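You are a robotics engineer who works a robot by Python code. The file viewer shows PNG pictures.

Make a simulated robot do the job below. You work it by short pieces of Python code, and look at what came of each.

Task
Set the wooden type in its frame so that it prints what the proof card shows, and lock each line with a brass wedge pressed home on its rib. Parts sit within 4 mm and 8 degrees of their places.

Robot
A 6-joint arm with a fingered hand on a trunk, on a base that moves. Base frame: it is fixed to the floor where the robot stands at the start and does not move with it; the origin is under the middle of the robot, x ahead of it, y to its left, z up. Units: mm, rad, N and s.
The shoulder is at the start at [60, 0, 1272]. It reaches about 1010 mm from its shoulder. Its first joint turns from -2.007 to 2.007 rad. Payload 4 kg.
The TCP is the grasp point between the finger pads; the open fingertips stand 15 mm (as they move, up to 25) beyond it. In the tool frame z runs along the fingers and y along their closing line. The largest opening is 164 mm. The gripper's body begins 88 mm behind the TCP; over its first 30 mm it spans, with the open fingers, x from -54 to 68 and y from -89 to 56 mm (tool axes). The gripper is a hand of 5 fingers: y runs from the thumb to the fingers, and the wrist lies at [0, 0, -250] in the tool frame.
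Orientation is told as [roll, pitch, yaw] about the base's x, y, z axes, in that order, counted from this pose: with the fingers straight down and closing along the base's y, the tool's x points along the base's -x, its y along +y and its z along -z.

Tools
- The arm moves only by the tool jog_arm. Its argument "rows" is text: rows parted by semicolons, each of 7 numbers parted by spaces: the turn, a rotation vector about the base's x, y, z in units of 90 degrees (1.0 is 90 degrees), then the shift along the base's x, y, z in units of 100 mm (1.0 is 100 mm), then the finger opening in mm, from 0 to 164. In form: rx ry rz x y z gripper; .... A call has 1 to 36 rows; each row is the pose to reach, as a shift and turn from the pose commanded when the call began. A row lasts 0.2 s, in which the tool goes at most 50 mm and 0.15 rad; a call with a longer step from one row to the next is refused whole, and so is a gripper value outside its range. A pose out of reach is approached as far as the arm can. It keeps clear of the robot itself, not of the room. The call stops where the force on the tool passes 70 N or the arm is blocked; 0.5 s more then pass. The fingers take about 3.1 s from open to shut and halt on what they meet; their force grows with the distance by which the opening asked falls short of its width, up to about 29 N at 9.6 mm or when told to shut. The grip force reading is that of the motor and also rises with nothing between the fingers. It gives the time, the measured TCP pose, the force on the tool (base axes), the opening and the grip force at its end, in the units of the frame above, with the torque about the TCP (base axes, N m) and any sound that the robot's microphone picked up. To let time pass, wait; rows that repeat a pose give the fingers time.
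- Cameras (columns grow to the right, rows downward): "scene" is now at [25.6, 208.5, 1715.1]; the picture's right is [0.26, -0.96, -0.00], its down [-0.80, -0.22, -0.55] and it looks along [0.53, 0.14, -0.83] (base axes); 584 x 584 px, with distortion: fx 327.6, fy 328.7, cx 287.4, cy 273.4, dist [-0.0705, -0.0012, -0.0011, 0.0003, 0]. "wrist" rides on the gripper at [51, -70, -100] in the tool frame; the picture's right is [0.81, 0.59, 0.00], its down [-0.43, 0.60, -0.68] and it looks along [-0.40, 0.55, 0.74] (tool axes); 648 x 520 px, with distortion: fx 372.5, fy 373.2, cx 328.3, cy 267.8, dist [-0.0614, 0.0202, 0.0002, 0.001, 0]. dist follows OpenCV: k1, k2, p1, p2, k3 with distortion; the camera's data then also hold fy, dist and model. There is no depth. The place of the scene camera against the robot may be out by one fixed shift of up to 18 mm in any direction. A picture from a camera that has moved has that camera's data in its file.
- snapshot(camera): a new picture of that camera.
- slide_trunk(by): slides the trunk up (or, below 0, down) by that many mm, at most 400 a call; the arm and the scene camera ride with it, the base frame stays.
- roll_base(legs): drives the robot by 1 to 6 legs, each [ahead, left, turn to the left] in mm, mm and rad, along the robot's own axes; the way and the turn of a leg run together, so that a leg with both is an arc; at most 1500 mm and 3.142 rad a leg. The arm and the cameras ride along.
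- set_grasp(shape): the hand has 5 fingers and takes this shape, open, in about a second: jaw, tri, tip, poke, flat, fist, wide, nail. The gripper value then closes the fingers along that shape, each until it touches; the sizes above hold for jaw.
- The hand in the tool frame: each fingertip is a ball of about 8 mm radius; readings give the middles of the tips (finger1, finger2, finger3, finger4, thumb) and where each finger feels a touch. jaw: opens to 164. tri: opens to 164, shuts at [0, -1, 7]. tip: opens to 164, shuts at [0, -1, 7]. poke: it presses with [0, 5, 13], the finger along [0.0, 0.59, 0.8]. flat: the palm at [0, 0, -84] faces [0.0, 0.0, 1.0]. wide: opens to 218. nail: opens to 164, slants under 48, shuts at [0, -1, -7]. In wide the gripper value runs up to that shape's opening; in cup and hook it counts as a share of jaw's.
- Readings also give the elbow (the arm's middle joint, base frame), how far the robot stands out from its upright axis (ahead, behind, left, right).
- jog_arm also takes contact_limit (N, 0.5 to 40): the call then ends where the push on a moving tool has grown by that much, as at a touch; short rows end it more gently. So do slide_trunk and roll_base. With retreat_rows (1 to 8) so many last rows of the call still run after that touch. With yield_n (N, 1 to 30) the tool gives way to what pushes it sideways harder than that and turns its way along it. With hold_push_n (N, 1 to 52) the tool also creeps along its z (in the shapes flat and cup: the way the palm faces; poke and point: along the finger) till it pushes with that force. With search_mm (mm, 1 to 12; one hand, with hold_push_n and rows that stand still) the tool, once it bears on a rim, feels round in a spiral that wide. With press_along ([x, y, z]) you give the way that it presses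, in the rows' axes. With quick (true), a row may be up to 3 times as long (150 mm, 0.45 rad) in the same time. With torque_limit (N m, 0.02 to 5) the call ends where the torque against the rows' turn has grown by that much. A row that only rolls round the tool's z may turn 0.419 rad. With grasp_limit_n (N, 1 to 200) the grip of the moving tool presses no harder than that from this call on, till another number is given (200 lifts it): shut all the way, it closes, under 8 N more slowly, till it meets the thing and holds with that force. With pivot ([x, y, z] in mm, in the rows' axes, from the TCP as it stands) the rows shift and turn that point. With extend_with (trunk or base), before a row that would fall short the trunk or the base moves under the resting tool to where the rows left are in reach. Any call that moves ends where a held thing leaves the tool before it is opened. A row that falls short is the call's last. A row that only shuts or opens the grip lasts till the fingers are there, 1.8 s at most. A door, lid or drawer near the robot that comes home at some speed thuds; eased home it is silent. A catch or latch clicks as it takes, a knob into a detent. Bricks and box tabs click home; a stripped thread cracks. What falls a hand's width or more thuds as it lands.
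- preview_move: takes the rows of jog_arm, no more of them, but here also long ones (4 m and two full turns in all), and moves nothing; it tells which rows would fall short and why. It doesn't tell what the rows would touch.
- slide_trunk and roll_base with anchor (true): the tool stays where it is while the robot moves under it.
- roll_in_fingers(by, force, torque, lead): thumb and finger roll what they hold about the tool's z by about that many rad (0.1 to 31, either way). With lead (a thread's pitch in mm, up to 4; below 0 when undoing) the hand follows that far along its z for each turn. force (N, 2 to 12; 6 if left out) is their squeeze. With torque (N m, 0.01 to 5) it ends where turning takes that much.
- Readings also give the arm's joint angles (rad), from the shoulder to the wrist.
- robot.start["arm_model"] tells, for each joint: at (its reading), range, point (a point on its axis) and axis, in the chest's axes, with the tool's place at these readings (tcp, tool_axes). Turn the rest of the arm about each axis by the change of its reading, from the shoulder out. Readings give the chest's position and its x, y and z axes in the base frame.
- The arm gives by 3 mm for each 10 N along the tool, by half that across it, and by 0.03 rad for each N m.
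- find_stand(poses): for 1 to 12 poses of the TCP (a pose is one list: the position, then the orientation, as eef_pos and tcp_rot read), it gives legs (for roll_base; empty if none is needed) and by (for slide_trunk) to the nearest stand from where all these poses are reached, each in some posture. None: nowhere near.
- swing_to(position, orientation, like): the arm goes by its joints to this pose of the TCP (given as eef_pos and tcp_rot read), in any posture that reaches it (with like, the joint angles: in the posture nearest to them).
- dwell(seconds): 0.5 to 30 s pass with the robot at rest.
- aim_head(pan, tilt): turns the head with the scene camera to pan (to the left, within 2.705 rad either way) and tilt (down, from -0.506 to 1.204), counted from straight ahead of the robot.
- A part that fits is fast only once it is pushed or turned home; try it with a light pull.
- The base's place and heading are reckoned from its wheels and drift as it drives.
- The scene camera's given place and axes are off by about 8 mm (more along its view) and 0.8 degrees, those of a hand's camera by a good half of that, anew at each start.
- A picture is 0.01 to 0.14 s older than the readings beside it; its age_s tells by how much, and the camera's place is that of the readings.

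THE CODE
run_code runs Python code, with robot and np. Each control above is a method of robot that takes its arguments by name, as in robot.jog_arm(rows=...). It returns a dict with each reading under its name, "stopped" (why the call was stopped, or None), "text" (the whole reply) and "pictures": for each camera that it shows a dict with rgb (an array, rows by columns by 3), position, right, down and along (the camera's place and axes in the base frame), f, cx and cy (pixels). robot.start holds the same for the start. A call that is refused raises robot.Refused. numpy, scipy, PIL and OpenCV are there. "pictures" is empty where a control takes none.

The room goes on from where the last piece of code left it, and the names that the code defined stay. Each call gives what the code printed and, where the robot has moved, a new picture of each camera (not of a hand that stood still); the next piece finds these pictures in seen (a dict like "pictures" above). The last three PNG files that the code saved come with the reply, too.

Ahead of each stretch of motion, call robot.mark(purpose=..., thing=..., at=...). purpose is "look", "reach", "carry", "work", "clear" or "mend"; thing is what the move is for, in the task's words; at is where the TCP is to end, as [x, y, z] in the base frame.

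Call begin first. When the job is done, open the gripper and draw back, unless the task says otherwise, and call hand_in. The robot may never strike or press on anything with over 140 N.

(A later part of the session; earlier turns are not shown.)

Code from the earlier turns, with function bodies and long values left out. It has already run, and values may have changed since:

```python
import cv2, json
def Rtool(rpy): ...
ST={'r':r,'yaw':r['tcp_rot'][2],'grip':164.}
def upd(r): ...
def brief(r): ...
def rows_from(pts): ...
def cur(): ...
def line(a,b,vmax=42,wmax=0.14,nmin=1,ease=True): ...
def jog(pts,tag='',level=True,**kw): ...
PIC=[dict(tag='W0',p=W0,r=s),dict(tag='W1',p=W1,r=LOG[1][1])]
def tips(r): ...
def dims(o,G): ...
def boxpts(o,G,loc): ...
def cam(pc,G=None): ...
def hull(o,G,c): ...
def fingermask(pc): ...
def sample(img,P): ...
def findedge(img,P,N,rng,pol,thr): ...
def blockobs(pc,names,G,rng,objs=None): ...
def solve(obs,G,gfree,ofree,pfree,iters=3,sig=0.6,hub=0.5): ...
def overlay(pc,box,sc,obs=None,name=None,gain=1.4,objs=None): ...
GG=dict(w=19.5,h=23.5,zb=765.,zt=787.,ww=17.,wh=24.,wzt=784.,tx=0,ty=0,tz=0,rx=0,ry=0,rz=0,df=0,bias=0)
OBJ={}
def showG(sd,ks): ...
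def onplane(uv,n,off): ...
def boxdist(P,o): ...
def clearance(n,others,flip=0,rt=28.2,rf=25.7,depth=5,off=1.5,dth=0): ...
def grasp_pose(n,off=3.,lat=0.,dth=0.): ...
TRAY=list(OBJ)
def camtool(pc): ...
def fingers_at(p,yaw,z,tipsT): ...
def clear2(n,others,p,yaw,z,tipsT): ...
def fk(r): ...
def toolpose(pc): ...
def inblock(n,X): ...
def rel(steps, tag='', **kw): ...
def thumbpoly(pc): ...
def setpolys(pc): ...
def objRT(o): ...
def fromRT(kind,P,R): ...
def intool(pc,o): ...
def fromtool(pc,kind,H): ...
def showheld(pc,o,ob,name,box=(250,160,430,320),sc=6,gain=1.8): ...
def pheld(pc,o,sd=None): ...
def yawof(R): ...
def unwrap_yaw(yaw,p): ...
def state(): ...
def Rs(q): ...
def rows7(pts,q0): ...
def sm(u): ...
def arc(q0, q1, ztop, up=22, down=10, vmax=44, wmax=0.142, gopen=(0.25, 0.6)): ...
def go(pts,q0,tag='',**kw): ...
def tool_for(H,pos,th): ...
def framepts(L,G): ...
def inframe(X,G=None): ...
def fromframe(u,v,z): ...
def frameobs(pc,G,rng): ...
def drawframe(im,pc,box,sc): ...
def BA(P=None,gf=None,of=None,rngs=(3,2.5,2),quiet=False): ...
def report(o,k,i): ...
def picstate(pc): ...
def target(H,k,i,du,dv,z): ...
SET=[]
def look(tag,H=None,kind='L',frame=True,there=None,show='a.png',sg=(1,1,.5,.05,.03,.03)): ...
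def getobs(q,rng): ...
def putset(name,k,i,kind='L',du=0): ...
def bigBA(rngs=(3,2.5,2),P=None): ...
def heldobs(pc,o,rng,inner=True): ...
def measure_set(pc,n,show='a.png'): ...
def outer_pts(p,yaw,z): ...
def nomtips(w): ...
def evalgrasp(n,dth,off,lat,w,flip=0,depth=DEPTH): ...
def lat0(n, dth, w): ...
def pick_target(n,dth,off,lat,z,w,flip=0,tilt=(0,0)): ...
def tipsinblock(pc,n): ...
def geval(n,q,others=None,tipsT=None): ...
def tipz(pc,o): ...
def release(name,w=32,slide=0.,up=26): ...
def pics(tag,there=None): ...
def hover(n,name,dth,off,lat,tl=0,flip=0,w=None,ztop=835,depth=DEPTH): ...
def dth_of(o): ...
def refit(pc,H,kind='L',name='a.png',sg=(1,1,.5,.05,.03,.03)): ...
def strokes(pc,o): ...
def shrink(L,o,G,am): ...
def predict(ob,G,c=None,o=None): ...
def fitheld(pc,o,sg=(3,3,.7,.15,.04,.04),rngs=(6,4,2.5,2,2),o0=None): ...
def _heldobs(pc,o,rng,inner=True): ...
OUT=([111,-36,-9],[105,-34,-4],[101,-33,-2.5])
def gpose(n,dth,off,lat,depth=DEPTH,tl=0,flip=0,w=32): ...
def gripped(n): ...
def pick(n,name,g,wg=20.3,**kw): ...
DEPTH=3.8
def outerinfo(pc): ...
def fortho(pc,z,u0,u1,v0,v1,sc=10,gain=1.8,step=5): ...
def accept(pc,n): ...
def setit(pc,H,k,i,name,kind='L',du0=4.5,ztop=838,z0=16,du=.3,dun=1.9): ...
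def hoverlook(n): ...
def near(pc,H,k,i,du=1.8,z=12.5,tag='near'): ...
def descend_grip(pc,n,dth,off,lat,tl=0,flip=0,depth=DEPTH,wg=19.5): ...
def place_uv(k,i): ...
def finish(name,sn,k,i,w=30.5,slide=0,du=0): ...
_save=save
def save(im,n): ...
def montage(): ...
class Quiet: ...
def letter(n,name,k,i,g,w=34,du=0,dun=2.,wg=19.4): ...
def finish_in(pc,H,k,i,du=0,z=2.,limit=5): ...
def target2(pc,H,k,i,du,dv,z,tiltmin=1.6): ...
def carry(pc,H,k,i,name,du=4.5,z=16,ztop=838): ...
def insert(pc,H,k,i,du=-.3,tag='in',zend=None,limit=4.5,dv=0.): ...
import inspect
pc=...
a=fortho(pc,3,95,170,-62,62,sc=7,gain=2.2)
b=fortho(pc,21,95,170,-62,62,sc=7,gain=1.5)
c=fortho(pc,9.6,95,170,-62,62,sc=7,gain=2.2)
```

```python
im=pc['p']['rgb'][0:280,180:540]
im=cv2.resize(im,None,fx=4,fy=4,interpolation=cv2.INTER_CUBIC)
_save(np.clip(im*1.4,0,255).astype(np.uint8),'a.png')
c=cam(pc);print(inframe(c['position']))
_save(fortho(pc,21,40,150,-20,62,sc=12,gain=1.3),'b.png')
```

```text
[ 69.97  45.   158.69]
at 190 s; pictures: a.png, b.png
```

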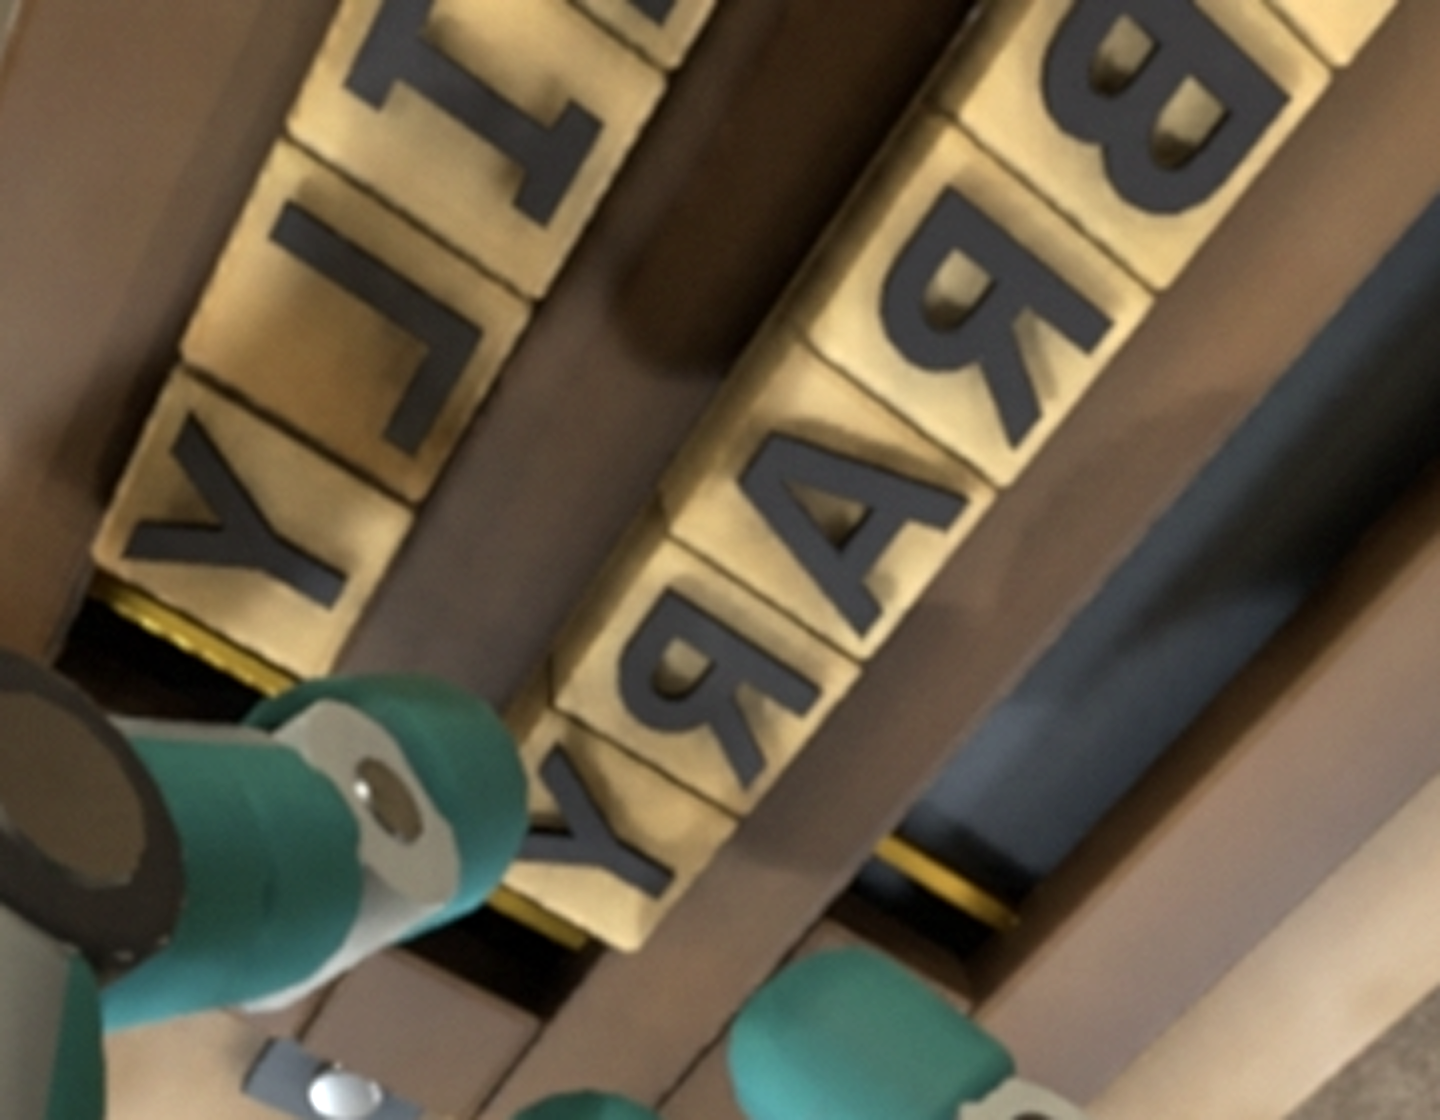

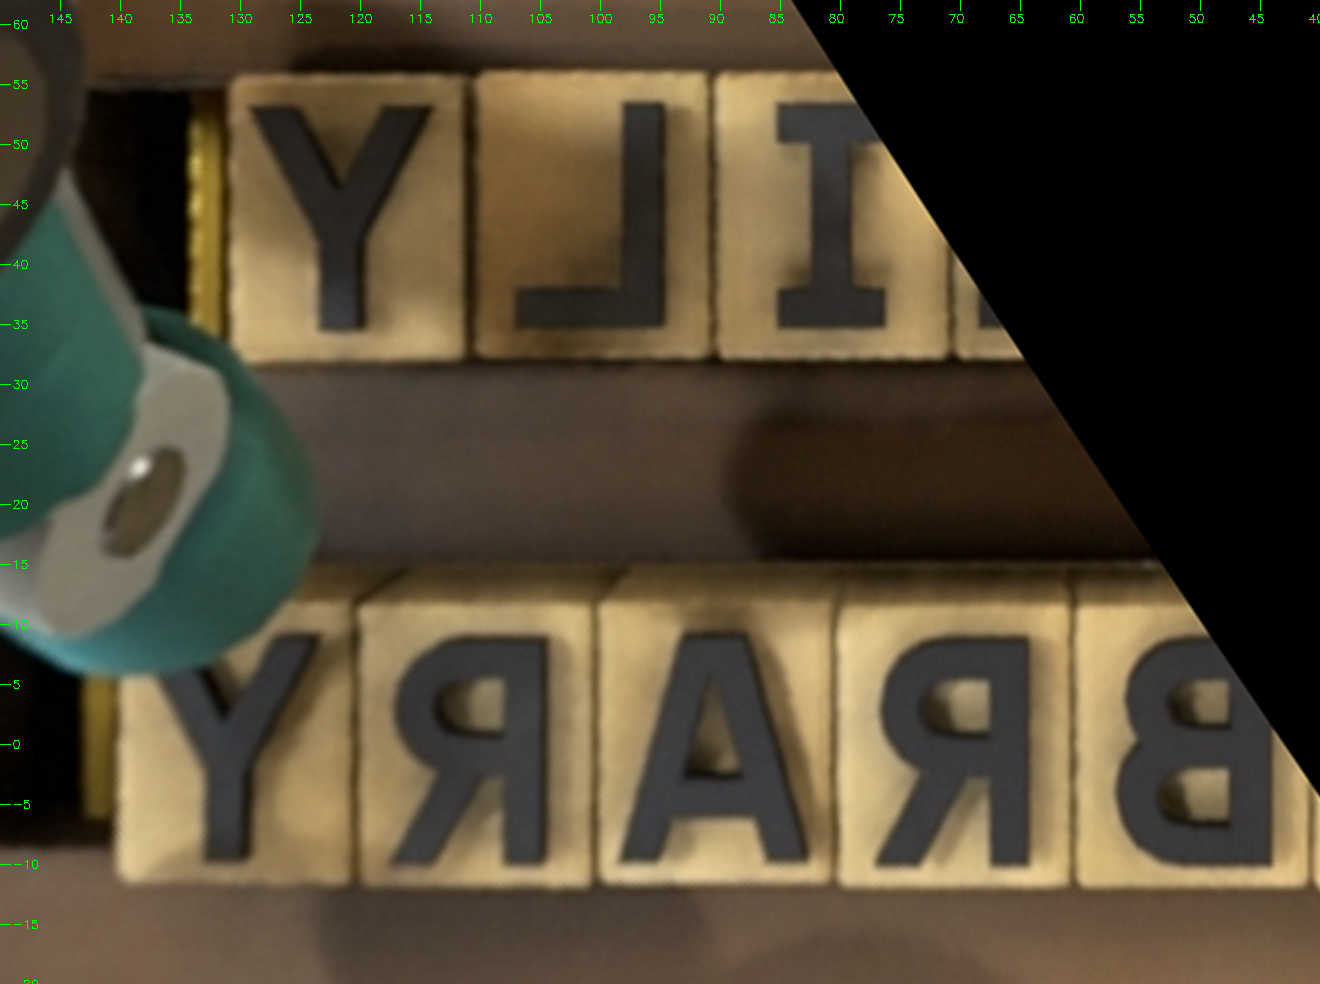

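```python
for n in SET:
    o=OBJ[n];f=inframe([o['x'],o['y'],771]);print(n,o['k'],o['i'],f[:2],f[:2]-place_uv(o['k'],o['i']),round(np.degrees(o['th']-GG['fth']),1))
for n in SET:
    o=OBJ[n]
    if o['k']==1:
        p=fromframe(10.15+20.07*o['i'],0.05,0);o.update(x=p[0],y=p[1],th=GG['fth'])
for n in TRAY: print(n,OBJ[n]['x'],OBJ[n]['y'],np.degrees(OBJ[n]['th']))
for tl in [1,0,-2,(1,2)]:
  for dth in [15,21,26]:
    print('B1',tl,dth,geval('B1',gpose('B1',dth,-.3,2.2,4.8,tl,0,34)))
print(picstate(PIC[-1]), ST['r']['joint_angles'] if 'joint_angles' in ST['r'] else ST['r'].keys())
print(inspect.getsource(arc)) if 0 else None
```

```text
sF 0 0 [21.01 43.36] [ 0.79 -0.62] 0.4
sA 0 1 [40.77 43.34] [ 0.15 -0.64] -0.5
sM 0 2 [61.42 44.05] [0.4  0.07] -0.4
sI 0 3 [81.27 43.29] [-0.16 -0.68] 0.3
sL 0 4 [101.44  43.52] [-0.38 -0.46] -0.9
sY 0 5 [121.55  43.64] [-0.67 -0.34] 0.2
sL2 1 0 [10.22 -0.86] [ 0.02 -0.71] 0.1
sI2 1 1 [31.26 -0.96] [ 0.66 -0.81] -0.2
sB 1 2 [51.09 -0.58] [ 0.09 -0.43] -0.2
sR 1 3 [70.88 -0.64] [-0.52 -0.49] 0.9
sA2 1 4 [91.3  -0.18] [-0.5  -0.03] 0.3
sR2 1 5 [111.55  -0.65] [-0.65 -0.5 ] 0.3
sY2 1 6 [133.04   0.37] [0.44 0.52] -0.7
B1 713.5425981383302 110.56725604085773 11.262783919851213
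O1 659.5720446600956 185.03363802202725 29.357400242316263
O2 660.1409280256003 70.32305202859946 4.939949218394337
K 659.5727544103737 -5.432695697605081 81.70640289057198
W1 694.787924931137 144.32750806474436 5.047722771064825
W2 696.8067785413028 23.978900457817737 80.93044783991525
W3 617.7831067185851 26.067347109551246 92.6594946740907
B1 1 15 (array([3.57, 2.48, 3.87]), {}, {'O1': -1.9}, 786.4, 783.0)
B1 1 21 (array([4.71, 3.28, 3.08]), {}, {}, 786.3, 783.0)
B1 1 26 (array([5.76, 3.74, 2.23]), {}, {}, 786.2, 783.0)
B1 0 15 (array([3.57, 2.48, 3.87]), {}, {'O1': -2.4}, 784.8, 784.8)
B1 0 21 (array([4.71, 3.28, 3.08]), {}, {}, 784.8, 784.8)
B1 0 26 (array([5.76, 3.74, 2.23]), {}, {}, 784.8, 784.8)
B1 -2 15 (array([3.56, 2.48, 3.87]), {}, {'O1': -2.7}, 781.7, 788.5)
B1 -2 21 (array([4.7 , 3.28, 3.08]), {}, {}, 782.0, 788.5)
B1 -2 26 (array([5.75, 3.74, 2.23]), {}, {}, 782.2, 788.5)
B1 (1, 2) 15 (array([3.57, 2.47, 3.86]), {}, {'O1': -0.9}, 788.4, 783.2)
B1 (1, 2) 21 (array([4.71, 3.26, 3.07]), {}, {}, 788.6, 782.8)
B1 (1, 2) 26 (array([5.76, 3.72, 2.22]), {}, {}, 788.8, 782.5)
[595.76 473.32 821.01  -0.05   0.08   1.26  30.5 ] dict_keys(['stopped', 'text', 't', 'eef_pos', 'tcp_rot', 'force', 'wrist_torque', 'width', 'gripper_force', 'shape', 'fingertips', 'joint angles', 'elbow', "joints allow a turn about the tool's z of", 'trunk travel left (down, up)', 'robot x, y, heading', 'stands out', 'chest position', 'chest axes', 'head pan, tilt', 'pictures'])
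at 190 s; pictures: none, as the robot has not moved
```

```python
def spare(n,g,k,i,zb=1.5):
    q=gpose(n,**g);R=Rtool(q[3:6]);o=OBJ[n];v=np.array([np.cos(o['th']),np.sin(o['th']),0]);u=np.array([-v[1],v[0],0])
    out=[]
    for tp in ([88,-29,12],[-88,-29,12]):
        P=q[:3]+R@tp-[o['x'],o['y'],GG['zb']];U,V=place_uv(k,i)
        out.append([round(P@u+U),round(P@v+V),round(P[2]+zb-8,1)])
    return out
for i in range(4):
    print(i,[spare('B1',dict(dth=21,off=-.3,lat=2.2,depth=4.8,tl=tl,flip=0),2,i) for tl in (1,-2,(-5,2))])
for k,i in ((0,6),(1,7),(2,4)):
    for fl in (0,1):
        print('W',k,fl,[spare('W1',dict(dth=21,off=-.3,lat=.3,depth=4.8,tl=tl,flip=fl),k,i) for tl in (1,-2,(-5,2))])
print(OUT, DEPTH, ST['r']['fingertips'])
```

```text
0 [[[115, -103, np.float64(5.2)], [-49, -40, np.float64(2.3)]], [[114, -103, np.float64(1.4)], [-50, -40, np.float64(7.2)]], [[114, -104, np.float64(-0.3)], [-50, -40, np.float64(11.9)]]]
1 [[[135, -103, np.float64(5.2)], [-29, -40, np.float64(2.3)]], [[135, -103, np.float64(1.4)], [-29, -40, np.float64(7.2)]], [[134, -104, np.float64(-0.3)], [-29, -40, np.float64(11.9)]]]
2 [[[156, -103, np.float64(5.2)], [-9, -40, np.float64(2.3)]], [[155, -103, np.float64(1.4)], [-9, -40, np.float64(7.2)]], [[155, -104, np.float64(-0.3)], [-9, -40, np.float64(11.9)]]]
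3 [[[176, -103, np.float64(5.2)], [12, -40, np.float64(2.3)]], [[176, -103, np.float64(1.4)], [11, -40, np.float64(7.2)]], [[175, -104, np.float64(-0.3)], [11, -40, np.float64(11.9)]]]
W 0 0 [[[213, -15, np.float64(5.2)], [49, 48, np.float64(2.3)]], [[213, -15, np.float64(1.4)], [49, 48, np.float64(7.2)]], [[212, -15, np.float64(-0.3)], [49, 48, np.float64(11.9)]]]
W 0 1 [[[70, 102, np.float64(2.7)], [234, 39, np.float64(5.5)]], [[69, 102, np.float64(6.4)], [234, 39, np.float64(0.7)]], [[69, 102, np.float64(8.2)], [233, 39, np.float64(-4.0)]]]
W 1 0 [[[223, -59, np.float64(5.2)], [59, 4, np.float64(2.3)]], [[223, -59, np.float64(1.4)], [59, 4, np.float64(7.2)]], [[223, -59, np.float64(-0.3)], [59, 4, np.float64(11.9)]]]
W 1 1 [[[80, 58, np.float64(2.7)], [244, -5, np.float64(5.5)]], [[80, 58, np.float64(6.4)], [244, -5, np.float64(0.7)]], [[79, 58, np.float64(8.2)], [243, -5, np.float64(-4.0)]]]
W 2 0 [[[193, -103, np.float64(5.2)], [29, -40, np.float64(2.3)]], [[193, -103, np.float64(1.4)], [28, -40, np.float64(7.2)]], [[192, -104, np.float64(-0.3)], [28, -40, np.float64(11.9)]]]
W 2 1 [[[49, 14, np.float64(2.7)], [214, -49, np.float64(5.5)]], [[49, 14, np.float64(6.4)], [213, -49, np.float64(0.7)]], [[49, 14, np.float64(8.2)], [213, -50, np.float64(-4.0)]]]
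([111, -36, -9], [105, -34, -4], [101, -33, -2.5]) 3.8 [[112.8, -36.7, -10.9], [12.5, 17.5, 6.3], [-12.7, 18.6, 6.5], [-110.5, -36.0, -8.2], [-0.5, -22.8, 6.5]]
at 190 s; pictures: none, as the robot has not moved
```

```python
g=dict(dth=21,off=-.3,lat=2.2,tl=-2,depth=4.8,flip=0)
with Quiet():
    pc,o,H,ok=letter('B1','type B',2,0,g,w=34,du=0,dun=2.,wg=19.8)
print(ok)
montage()
```

```text
t 193.8 pos [712.7, 110.6, 812.6] rot [-0.014, -0.034, -1.004] F [0.1, 1.2, -0.1] w 33.3 gf 0.1 stop None
residuals {'B1': 0.33, 'O1': 0.85, 'O2': 0.34, 'K': 0.17, 'W1': 0.47}
own fit shift -0.04 0.03 1.1 112
with real tips (array([4.7 , 4.29, 4.19]), {}, {}, 782.0, 788.5)
t 195.1 pos [713.0, 114.3, 791.6] rot [-0.015, -0.035, -1.002] F [-0.4, 0.5, -0.2] w 33.3 gf 0.0 stop None
t 196.2 pos [712.8, 114.5, 791.7] rot [-0.015, -0.035, -1.002] F [0.1, 0.0, 0.6] w 23.6 gf 9.0 stop None
    touch: [-, [3.6, 10.4, 3.7], [-9.9, 10.9, 6.4], -, [-2.3, -10.8, 5.4]]
tips (v,u,z) [  5.1   17.49  18.75  17.84  -1.77  17.17 -17.98  -1.76  17.67] moved 3.3 0.3 0.5
t 199.1 pos [551.8, 386.1, 811.2] rot [-0.013, -0.036, -1.131] F [0.7, -0.4, 0.0] w 24.0 gf 8.5 stop None
    touch: [-, [3.5, 10.3, 5.0], [-10.2, 10.9, 6.5], -, [-2.1, -10.4, 6.1]]
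bottom: du 5.02 dv -1.06 z 15.97  dth 0.35 tilt 1.26 0.38
t 200.2 pos [554.9, 383.3, 806.2] rot [-0.015, -0.038, -1.138] F [0.3, -0.1, -0.1] w 24.0 gf 9.4 stop None
    touch: [-, [3.5, 12.4, 4.2], [-9.1, 10.7, 6.3], -, [-3.1, -11.6, 5.8]]
bottom: du 2.10 dv 0.91 z 11.83  dth 0.84 tilt 1.28 -0.19
t 201.3 pos [552.7, 382.7, 796.6] rot [-0.015, -0.038, -1.149] F [1.4, 1.0, -0.1] w 24.1 gf 10.0 stop None
    touch: [-, [3.0, 11.4, 5.3], [-9.9, 10.0, 5.9], -, [-2.3, -11.0, 6.3]]
bottom: du 2.74 dv 0.25 z 3.08  dth -0.10 tilt 2.34 -0.30
outer tips (u,v,z over floor) [ 116.9  -106.07   18.38  -47.21  -41.64   24.21]
True
at 201 s; pictures: scene, wrist, m.png
```

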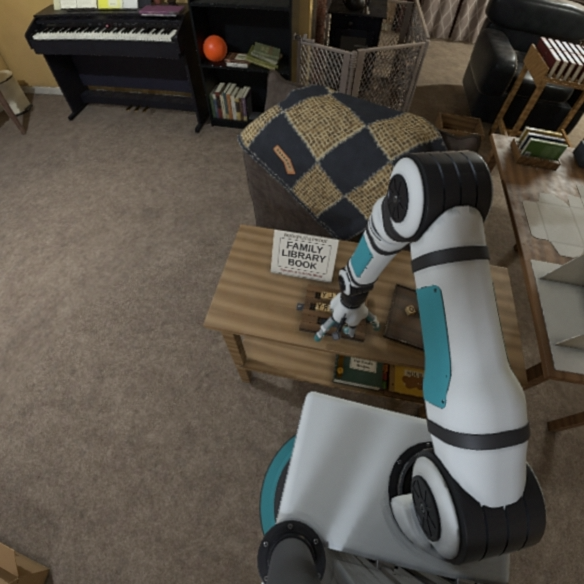

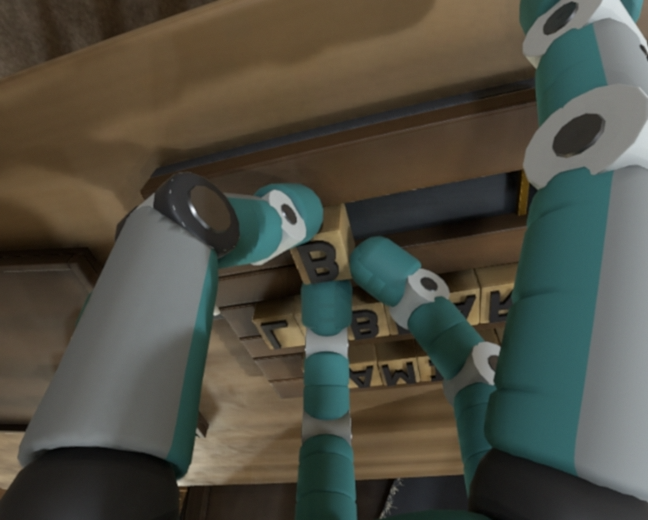

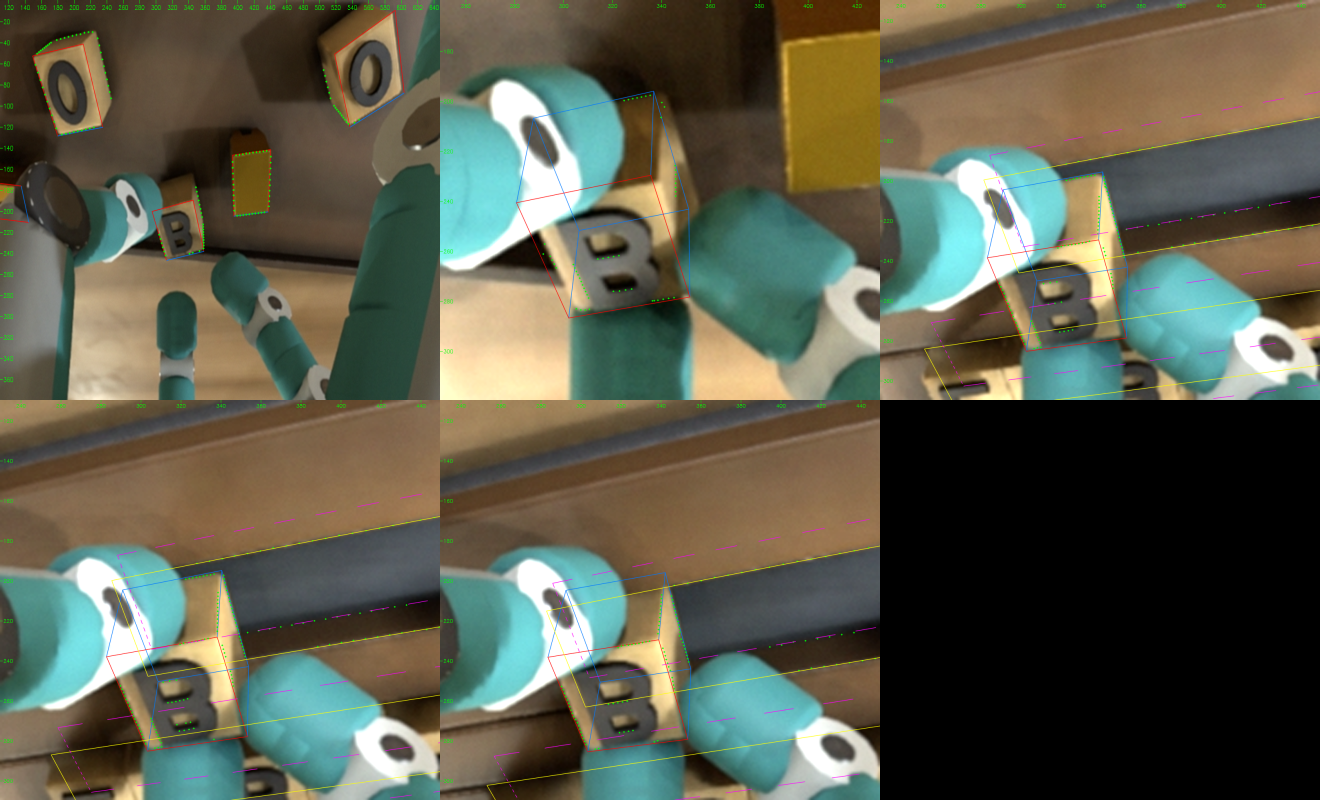

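```python
with Quiet():
    pc,o,H,d=finish_in(pc,H,2,0,du=0.1,z=1.8)
    if abs(d[0])<1.3 and d[2]<3.5:
        pc=finish('type B','sB2',2,0,du=d[0])
montage()
```

```text
t 202.2 pos [552.6, 380.2, 794.9] rot [-0.015, -0.038, -1.149] F [1.5, 0.9, 0.7] w 23.8 gf 12.3 stop None
    touch: [-, [2.9, 10.6, 4.5], [-10.1, 11.8, 5.9], -, [-1.7, -10.8, 6.2]]
bottom: du 0.30 dv 0.22 z 1.90  dth -0.04 tilt 3.37 -0.13
outer tips (u,v,z over floor) [ 114.17 -106.18   17.02  -49.97  -41.82   22.93]
t 204.1 pos [553.0, 380.0, 821.1] rot [-0.015, -0.038, -1.149] F [-0.1, 0.8, 0.2] w 30.1 gf 0.1 stop None
bottom: du 0.27 dv -0.54 z 0.07  dth -0.24 tilt 0.10 -0.15
at 204 s; pictures: scene, wrist, m.png
```

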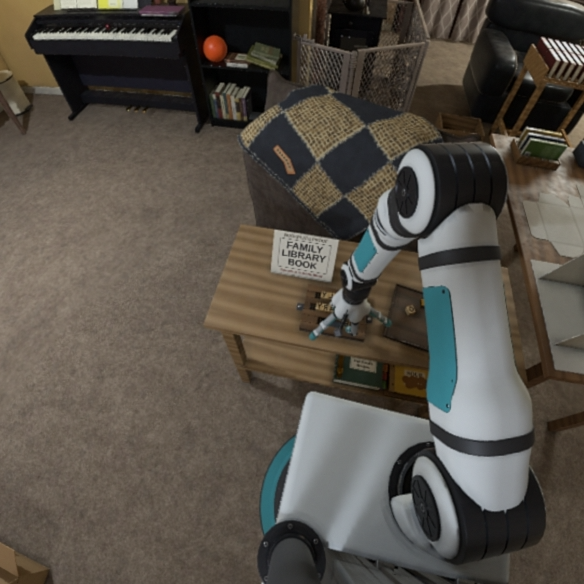

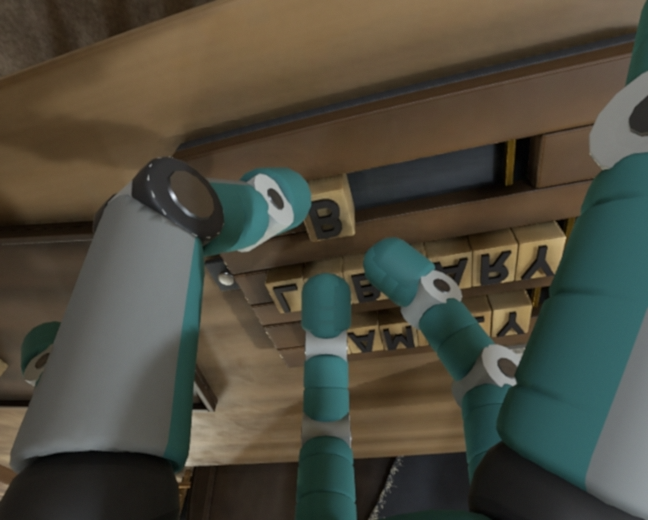

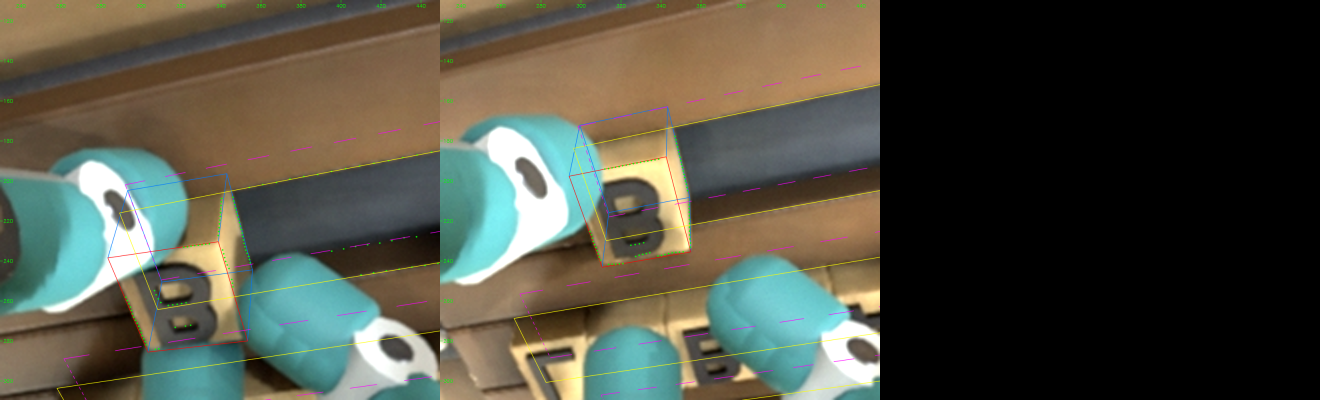

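```python
for n in ('O1','O2','K'):
  for tl in [0,-2,-3,(-2,2)]:
    for dth in [17,21,25]:
        print(n,tl,dth,geval(n,gpose(n,dth,-.3,2.2,4.8,tl,0,34)))
```

```text
O1 0 17 (array([3.93, 2.78, 3.64]), {}, {}, 784.8, 784.8)
O1 0 21 (array([4.71, 3.28, 3.08]), {}, {}, 784.8, 784.8)
O1 0 25 (array([5.56, 3.66, 2.41]), {}, {}, 784.8, 784.8)
O1 -2 17 (array([3.92, 2.78, 3.64]), {}, {}, 781.8, 788.5)
O1 -2 21 (array([4.7 , 3.28, 3.08]), {}, {}, 782.0, 788.5)
O1 -2 25 (array([5.54, 3.66, 2.41]), {}, {}, 782.1, 788.5)
O1 -3 17 (array([3.9 , 2.78, 3.64]), {}, {}, 780.3, 790.4)
O1 -3 21 (array([4.68, 3.28, 3.08]), {}, {}, 780.5, 790.4)
O1 -3 25 (array([5.53, 3.66, 2.41]), {}, {}, 780.8, 790.4)
O1 (-2, 2) 17 (array([3.9 , 2.77, 3.62]), {}, {}, 783.9, 788.6)
O1 (-2, 2) 21 (array([4.69, 3.26, 3.06]), {}, {}, 784.3, 788.4)
O1 (-2, 2) 25 (array([5.54, 3.65, 2.39]), {}, {}, 784.7, 788.1)
O2 0 17 (array([3.93, 2.78, 3.64]), {}, {}, 784.8, 784.8)
O2 0 21 (array([4.71, 3.28, 3.08]), {}, {}, 784.8, 784.8)
O2 0 25 (array([5.56, 3.66, 2.41]), {}, {}, 784.8, 784.8)
O2 -2 17 (array([3.92, 2.78, 3.64]), {}, {}, 781.8, 788.5)
O2 -2 21 (array([4.7 , 3.28, 3.08]), {}, {}, 782.0, 788.5)
O2 -2 25 (array([5.54, 3.66, 2.41]), {}, {}, 782.1, 788.5)
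O2 -3 17 (array([3.9 , 2.78, 3.64]), {}, {}, 780.3, 790.4)
O2 -3 21 (array([4.68, 3.28, 3.08]), {}, {}, 780.5, 790.4)
O2 -3 25 (array([5.53, 3.66, 2.41]), {}, {}, 780.8, 790.4)
O2 (-2, 2) 17 (array([3.9 , 2.77, 3.62]), {}, {}, 783.9, 788.6)
O2 (-2, 2) 21 (array([4.69, 3.26, 3.06]), {}, {}, 784.3, 788.4)
O2 (-2, 2) 25 (array([5.54, 3.65, 2.39]), {}, {}, 784.7, 788.1)
K 0 17 (array([3.93, 2.78, 3.64]), {}, {}, 784.8, 784.8)
K 0 21 (array([4.71, 3.28, 3.08]), {'W3': 1.3}, {}, 784.8, 784.8)
K 0 25 (array([5.56, 3.66, 2.41]), {'W3': 0.3}, {}, 784.8, 784.8)
K -2 17 (array([3.92, 2.78, 3.64]), {}, {}, 781.8, 788.5)
K -2 21 (array([4.7 , 3.28, 3.08]), {'W3': 0.6}, {}, 782.0, 788.5)
K -2 25 (array([5.54, 3.66, 2.41]), {'W3': -0.4}, {}, 782.1, 788.5)
K -3 17 (array([3.9 , 2.78, 3.64]), {'W3': 1.7}, {}, 780.3, 790.4)
K -3 21 (array([4.68, 3.28, 3.08]), {'W3': 0.3}, {}, 780.5, 790.4)
K -3 25 (array([5.53, 3.66, 2.41]), {'W3': -0.8}, {}, 780.8, 790.4)
K (-2, 2) 17 (array([3.9 , 2.77, 3.62]), {'W3': 1.9}, {}, 783.9, 788.6)
K (-2, 2) 21 (array([4.69, 3.26, 3.06]), {'W3': 0.4}, {}, 784.3, 788.4)
K (-2, 2) 25 (array([5.54, 3.65, 2.39]), {'W3': -0.7}, {}, 784.7, 788.1)
at 204 s; pictures: none, as the robot has not moved
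```

```python
g=dict(dth=21,off=-.3,lat=2.2,tl=-2,depth=4.8,flip=0)
with Quiet():
    pc,o,H,ok=letter('O1','type O',2,1,g,w=34,du=-.4,dun=2.,wg=19.8)
print(ok)
montage()
```

```text
t 206.1 pos [655.3, 188.1, 812.6] rot [-0.009, -0.033, -0.694] F [-1.1, 0.0, 0.1] w 32.2 gf 0.0 stop None
residuals {'O1': 0.15, 'O2': 0.09, 'W1': 0.49}
own fit shift 0.04 -0.03 -0.1 87
with real tips (array([4.26, 2.65, 2.56]), {}, {}, 782.0, 788.5)
t 207.5 pos [658.1, 187.5, 790.4] rot [-0.009, -0.035, -0.697] F [-0.1, 1.2, 0.1] w 32.2 gf 0.0 stop None
t 208.6 pos [658.0, 187.7, 790.1] rot [-0.009, -0.033, -0.693] F [0.1, -0.3, -0.1] w 22.9 gf 7.1 stop None
    touch: [-, [4.8, 10.3, 4.6], [-10.1, 10.8, 5.4], -, [-2.3, -12.1, 6.1]]
tips (v,u,z) [  5.69  15.4   15.18  17.37  -4.03  14.4  -18.46  -4.31  16.26] moved 1.8 1.2 0.5
t 211.5 pos [552.2, 404.4, 808.8] rot [-0.009, -0.055, -1.128] F [-0.2, 0.1, -0.6] w 23.8 gf 12.4 stop None
    touch: [-, [4.2, 10.2, 5.2], [-9.5, 10.6, 5.1], -, [-1.8, -12.7, 5.9]]
bottom: du 4.27 dv 0.24 z 15.72  dth -0.94 tilt 1.51 0.51
t 212.4 pos [553.1, 402.9, 804.8] rot [-0.01, -0.056, -1.119] F [0.6, 0.0, -0.3] w 23.7 gf 11.6 stop None
    touch: [-, [4.3, 11.0, 5.6], [-10.0, 11.3, 6.2], -, [-2.4, -11.5, 6.0]]
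bottom: du 1.61 dv 0.79 z 11.91  dth -0.54 tilt 1.01 0.68
t 214.2 pos [552.0, 400.3, 795.8] rot [-0.011, -0.057, -1.11] F [1.0, 3.0, 0.9] w 23.0 gf 9.5 stop None
    touch: [-, [3.7, 10.9, 5.6], [-10.2, 11.1, 5.5], -, [-1.7, -12.0, 6.0]]
bottom: du -0.05 dv -0.10 z 4.12  dth -0.12 tilt 0.70 0.26
outer tips (u,v,z over floor) [ 132.63 -109.05   15.71  -30.84  -37.76   25.23]
True
at 214 s; pictures: scene, wrist, m.png
```

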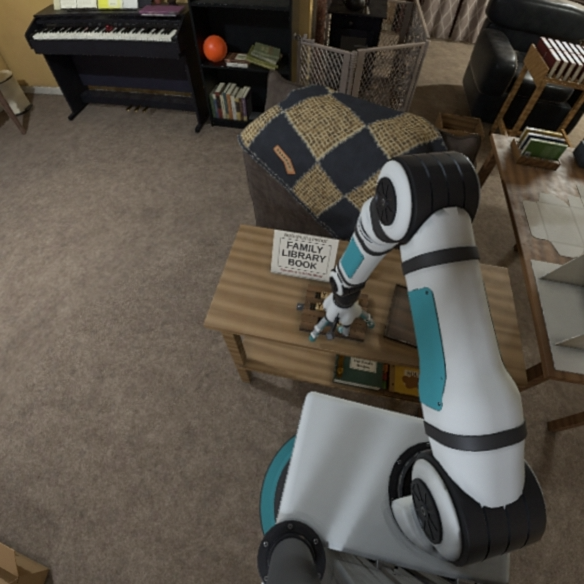

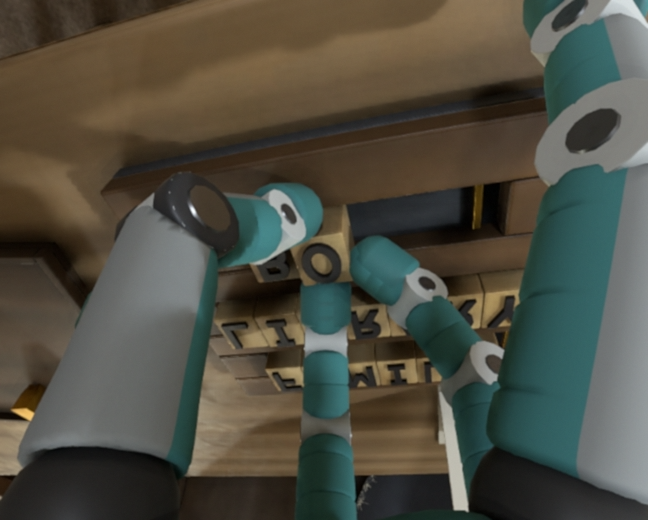

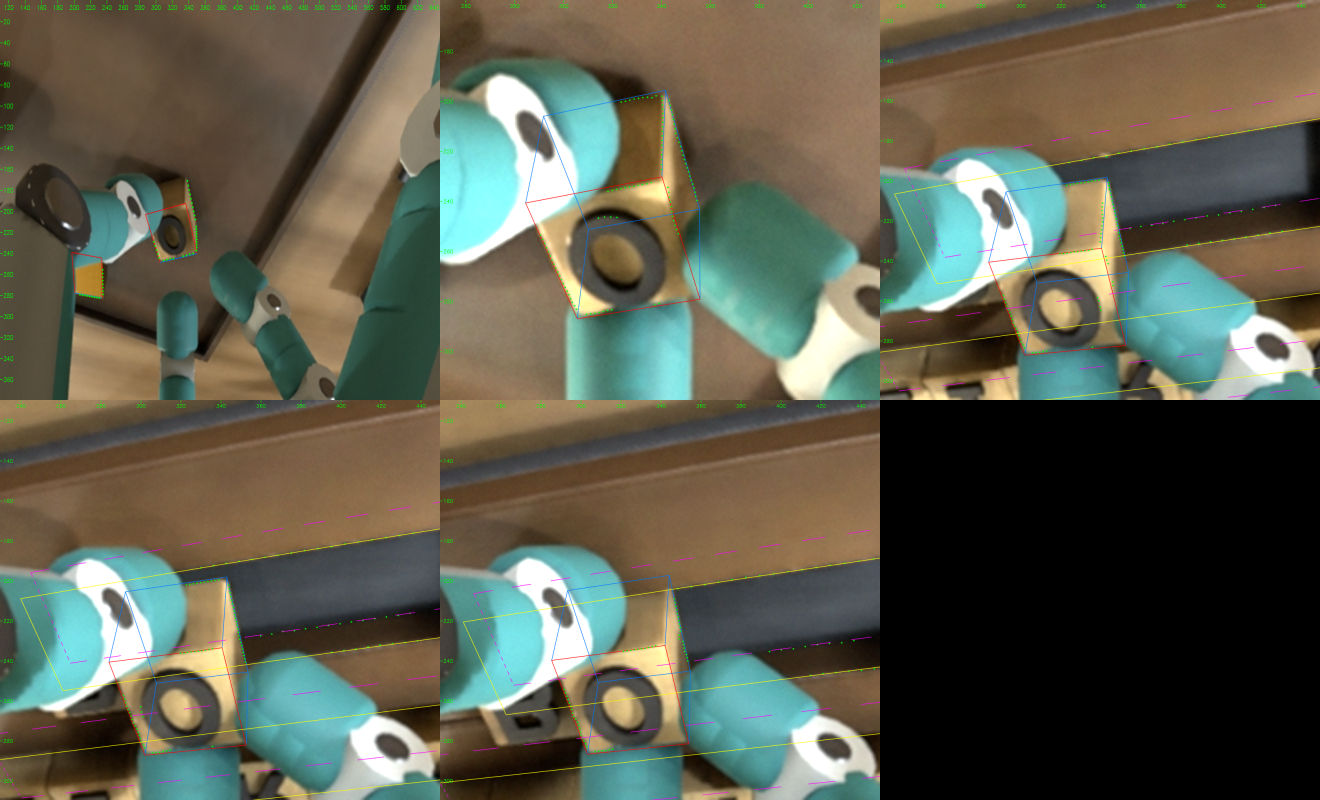

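```python
with Quiet():
    pc=finish('type O','sO1',2,1,du=0)
montage()
```

```text
t 216.5 pos [550.7, 398.1, 822.6] rot [-0.013, -0.057, -1.11] F [-0.5, -0.2, 0.0] w 29.4 gf 0.0 stop None
bottom: du 0.27 dv -0.65 z -0.11  dth -0.84 tilt -0.27 0.01
at 216 s; pictures: scene, wrist, m.png
```

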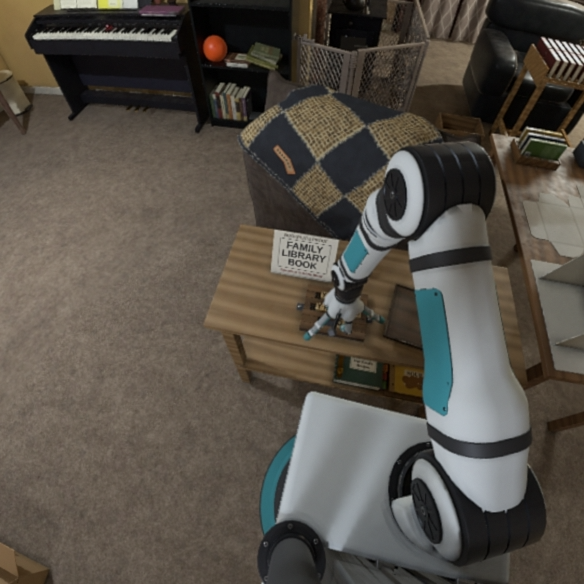

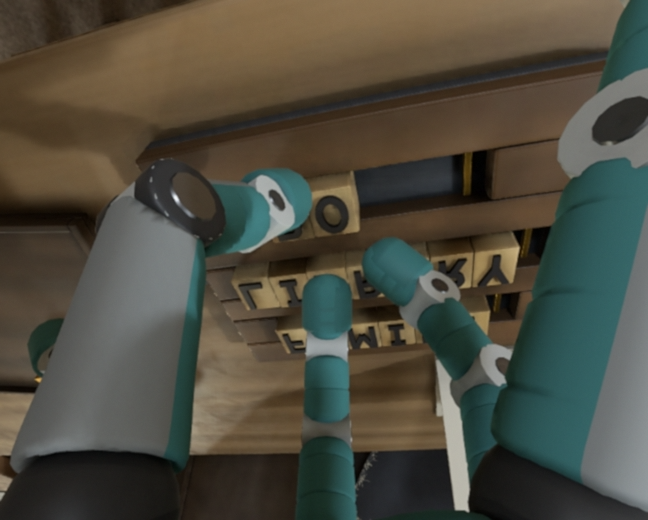

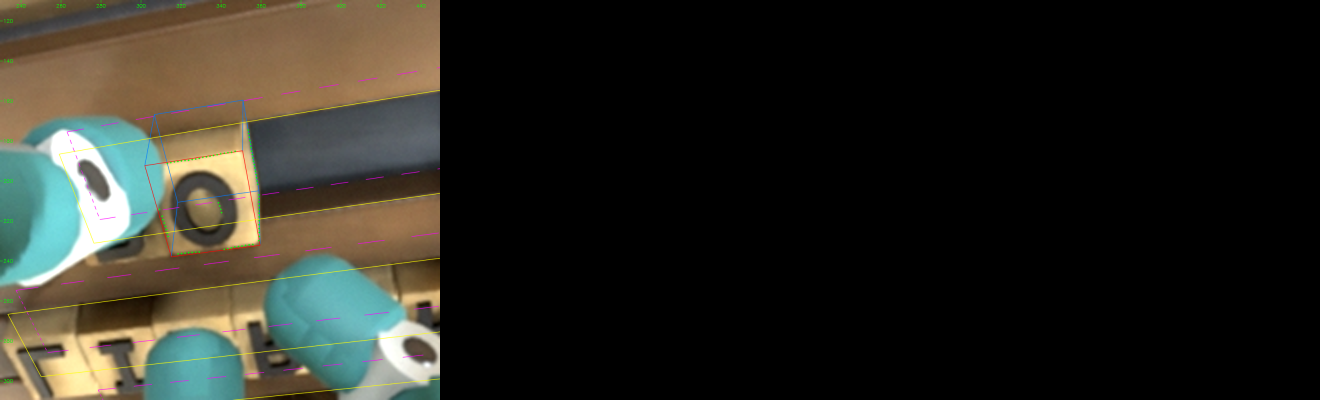

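```python
g=dict(dth=21,off=-.3,lat=2.2,tl=-2,depth=4.5,flip=0)
with Quiet():
    pc,o,H,ok=letter('O2','type O',2,2,g,w=34,du=-.6,dun=2.,wg=19.8)
print(ok)
montage()
```

```text
t 219.5 pos [661.8, 71.7, 809.6] rot [-0.01, -0.032, -1.111] F [0.6, 0.7, 1.0] w 33.4 gf 0.1 stop None
residuals {'O2': 0.29, 'W1': 0.08, 'W2': 0.27, 'W3': 0.1}
own fit shift -0.41 -0.17 0.4 104
with real tips (array([4.53, 3.99, 3.45]), {}, {}, 782.3, 788.8)
t 220.8 pos [657.9, 75.3, 789.6] rot [-0.012, -0.032, -1.111] F [-0.7, 0.2, 0.5] w 33.4 gf 0.0 stop None
t 221.9 pos [657.8, 75.1, 789.5] rot [-0.012, -0.032, -1.111] F [0.5, -0.3, 1.0] w 23.9 gf 9.1 stop None
    touch: [-, [4.3, 9.1, 5.6], [-10.2, 10.6, 5.5], -, [-2.4, -11.3, 6.2]]
tips (v,u,z) [  5.32  16.52  17.74  17.78  -1.99  17.18 -17.53  -2.93  17.57] moved 1.7 0.9 0.1
t 226.0 pos [550.7, 425.8, 811.3] rot [-0.019, -0.056, -1.115] F [0.4, -0.1, 0.2] w 22.6 gf 9.3 stop None
    touch: [-, [1.8, 7.8, 3.7], [-9.4, 10.9, 5.7], -, [-2.6, -12.8, 6.5]]
bottom: du 3.81 dv -0.28 z 17.34  dth -0.02 tilt 0.24 -0.55
t 226.8 pos [552.5, 425.4, 804.9] rot [-0.019, -0.056, -1.115] F [-0.4, -0.8, -0.6] w 22.8 gf 8.5 stop None
    touch: [-, [1.1, 9.1, 3.4], [-9.5, 11.3, 5.9], -, [-1.8, -11.7, 6.0]]
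bottom: du 3.52 dv 0.11 z 12.45  dth -0.50 tilt -0.09 -0.62
t 228.3 pos [552.0, 422.1, 794.4] rot [-0.019, -0.056, -1.108] F [-0.4, 2.8, 1.6] w 22.1 gf 8.4 stop stopped in row 3: the force on the tool changed by as much as was asked; the commanded pose now lies on the row's line, as far al
    touch: [-, [2.3, 7.8, 3.9], [-8.9, 11.4, 6.5], -, [-2.1, -11.6, 6.0]]
    stopped in row 3: the force on the tool changed by as much as was asked; the commanded pose now lies on the row's line, as far along as the tool got
bottom: du -0.66 dv -0.09 z 1.08  dth -0.72 tilt 0.15 -0.09
outer tips (u,v,z over floor) [ 154.71 -108.2    14.38   -7.99  -37.74   22.99]
True
at 228 s; pictures: scene, wrist, m.png
```

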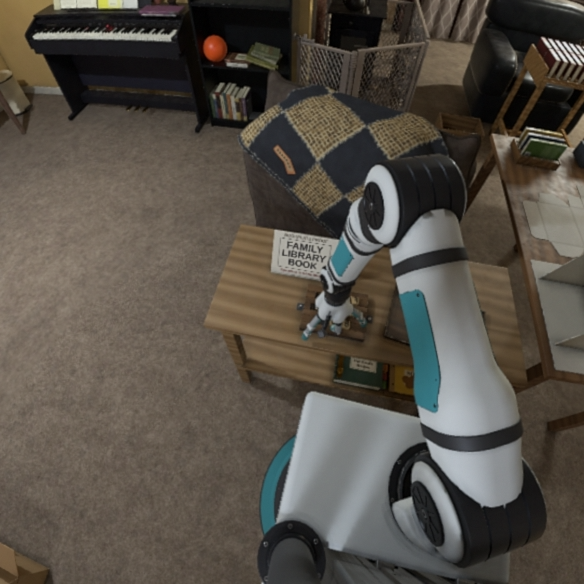

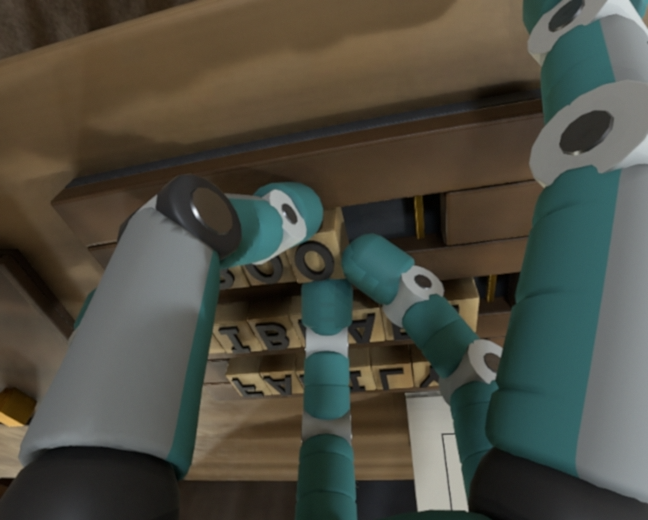

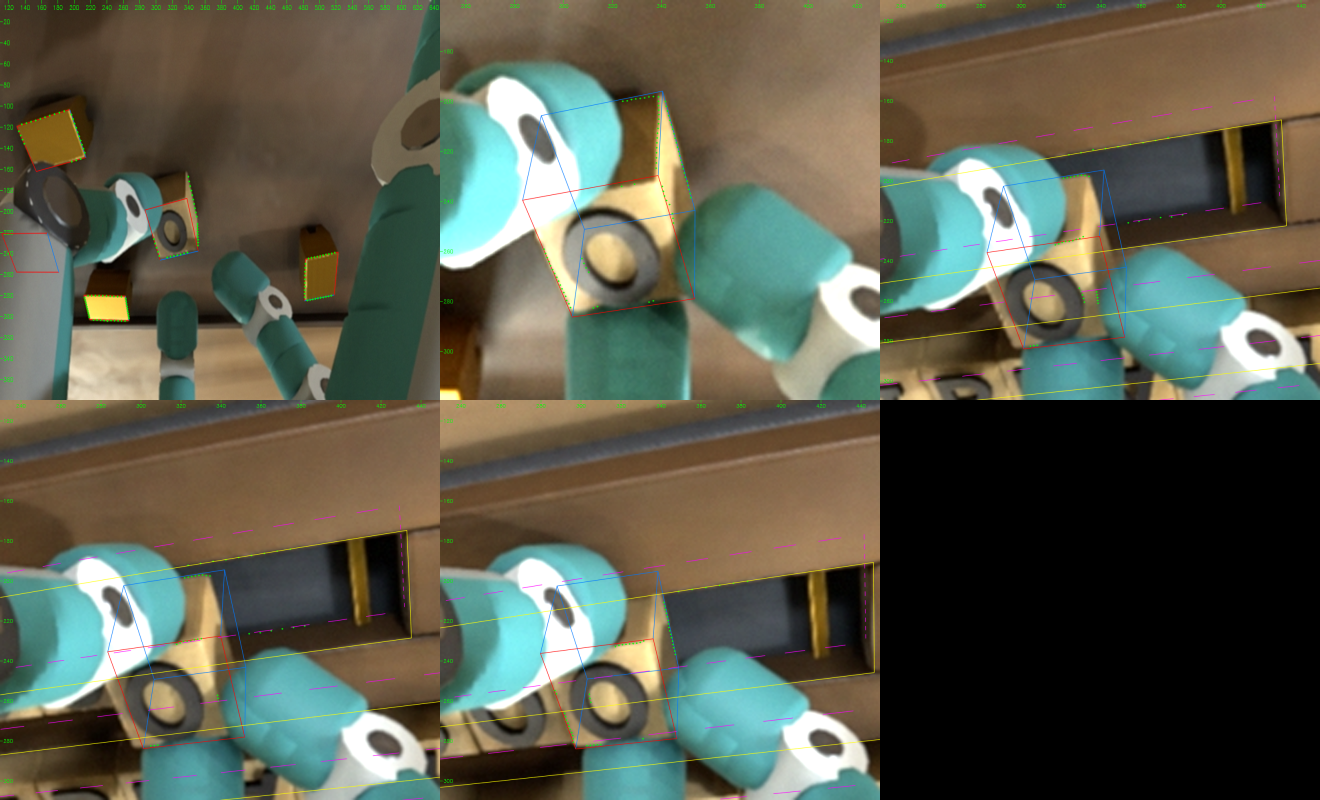

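```python
with Quiet():
    pc=finish('type O','sO2',2,2,du=-.5)
_save(fortho(pc,21,20,135,-62,15,sc=9,gain=1.4),'a.png')
montage()
```

```text
t 230.4 pos [550.5, 421.6, 821.5] rot [-0.019, -0.055, -1.106] F [-0.2, 1.0, 0.9] w 30.9 gf 0.0 stop None
bottom: du -0.42 dv -0.68 z -0.05  dth 0.02 tilt -0.07 -0.13
at 230 s; pictures: scene, wrist, a.png, m.png
```

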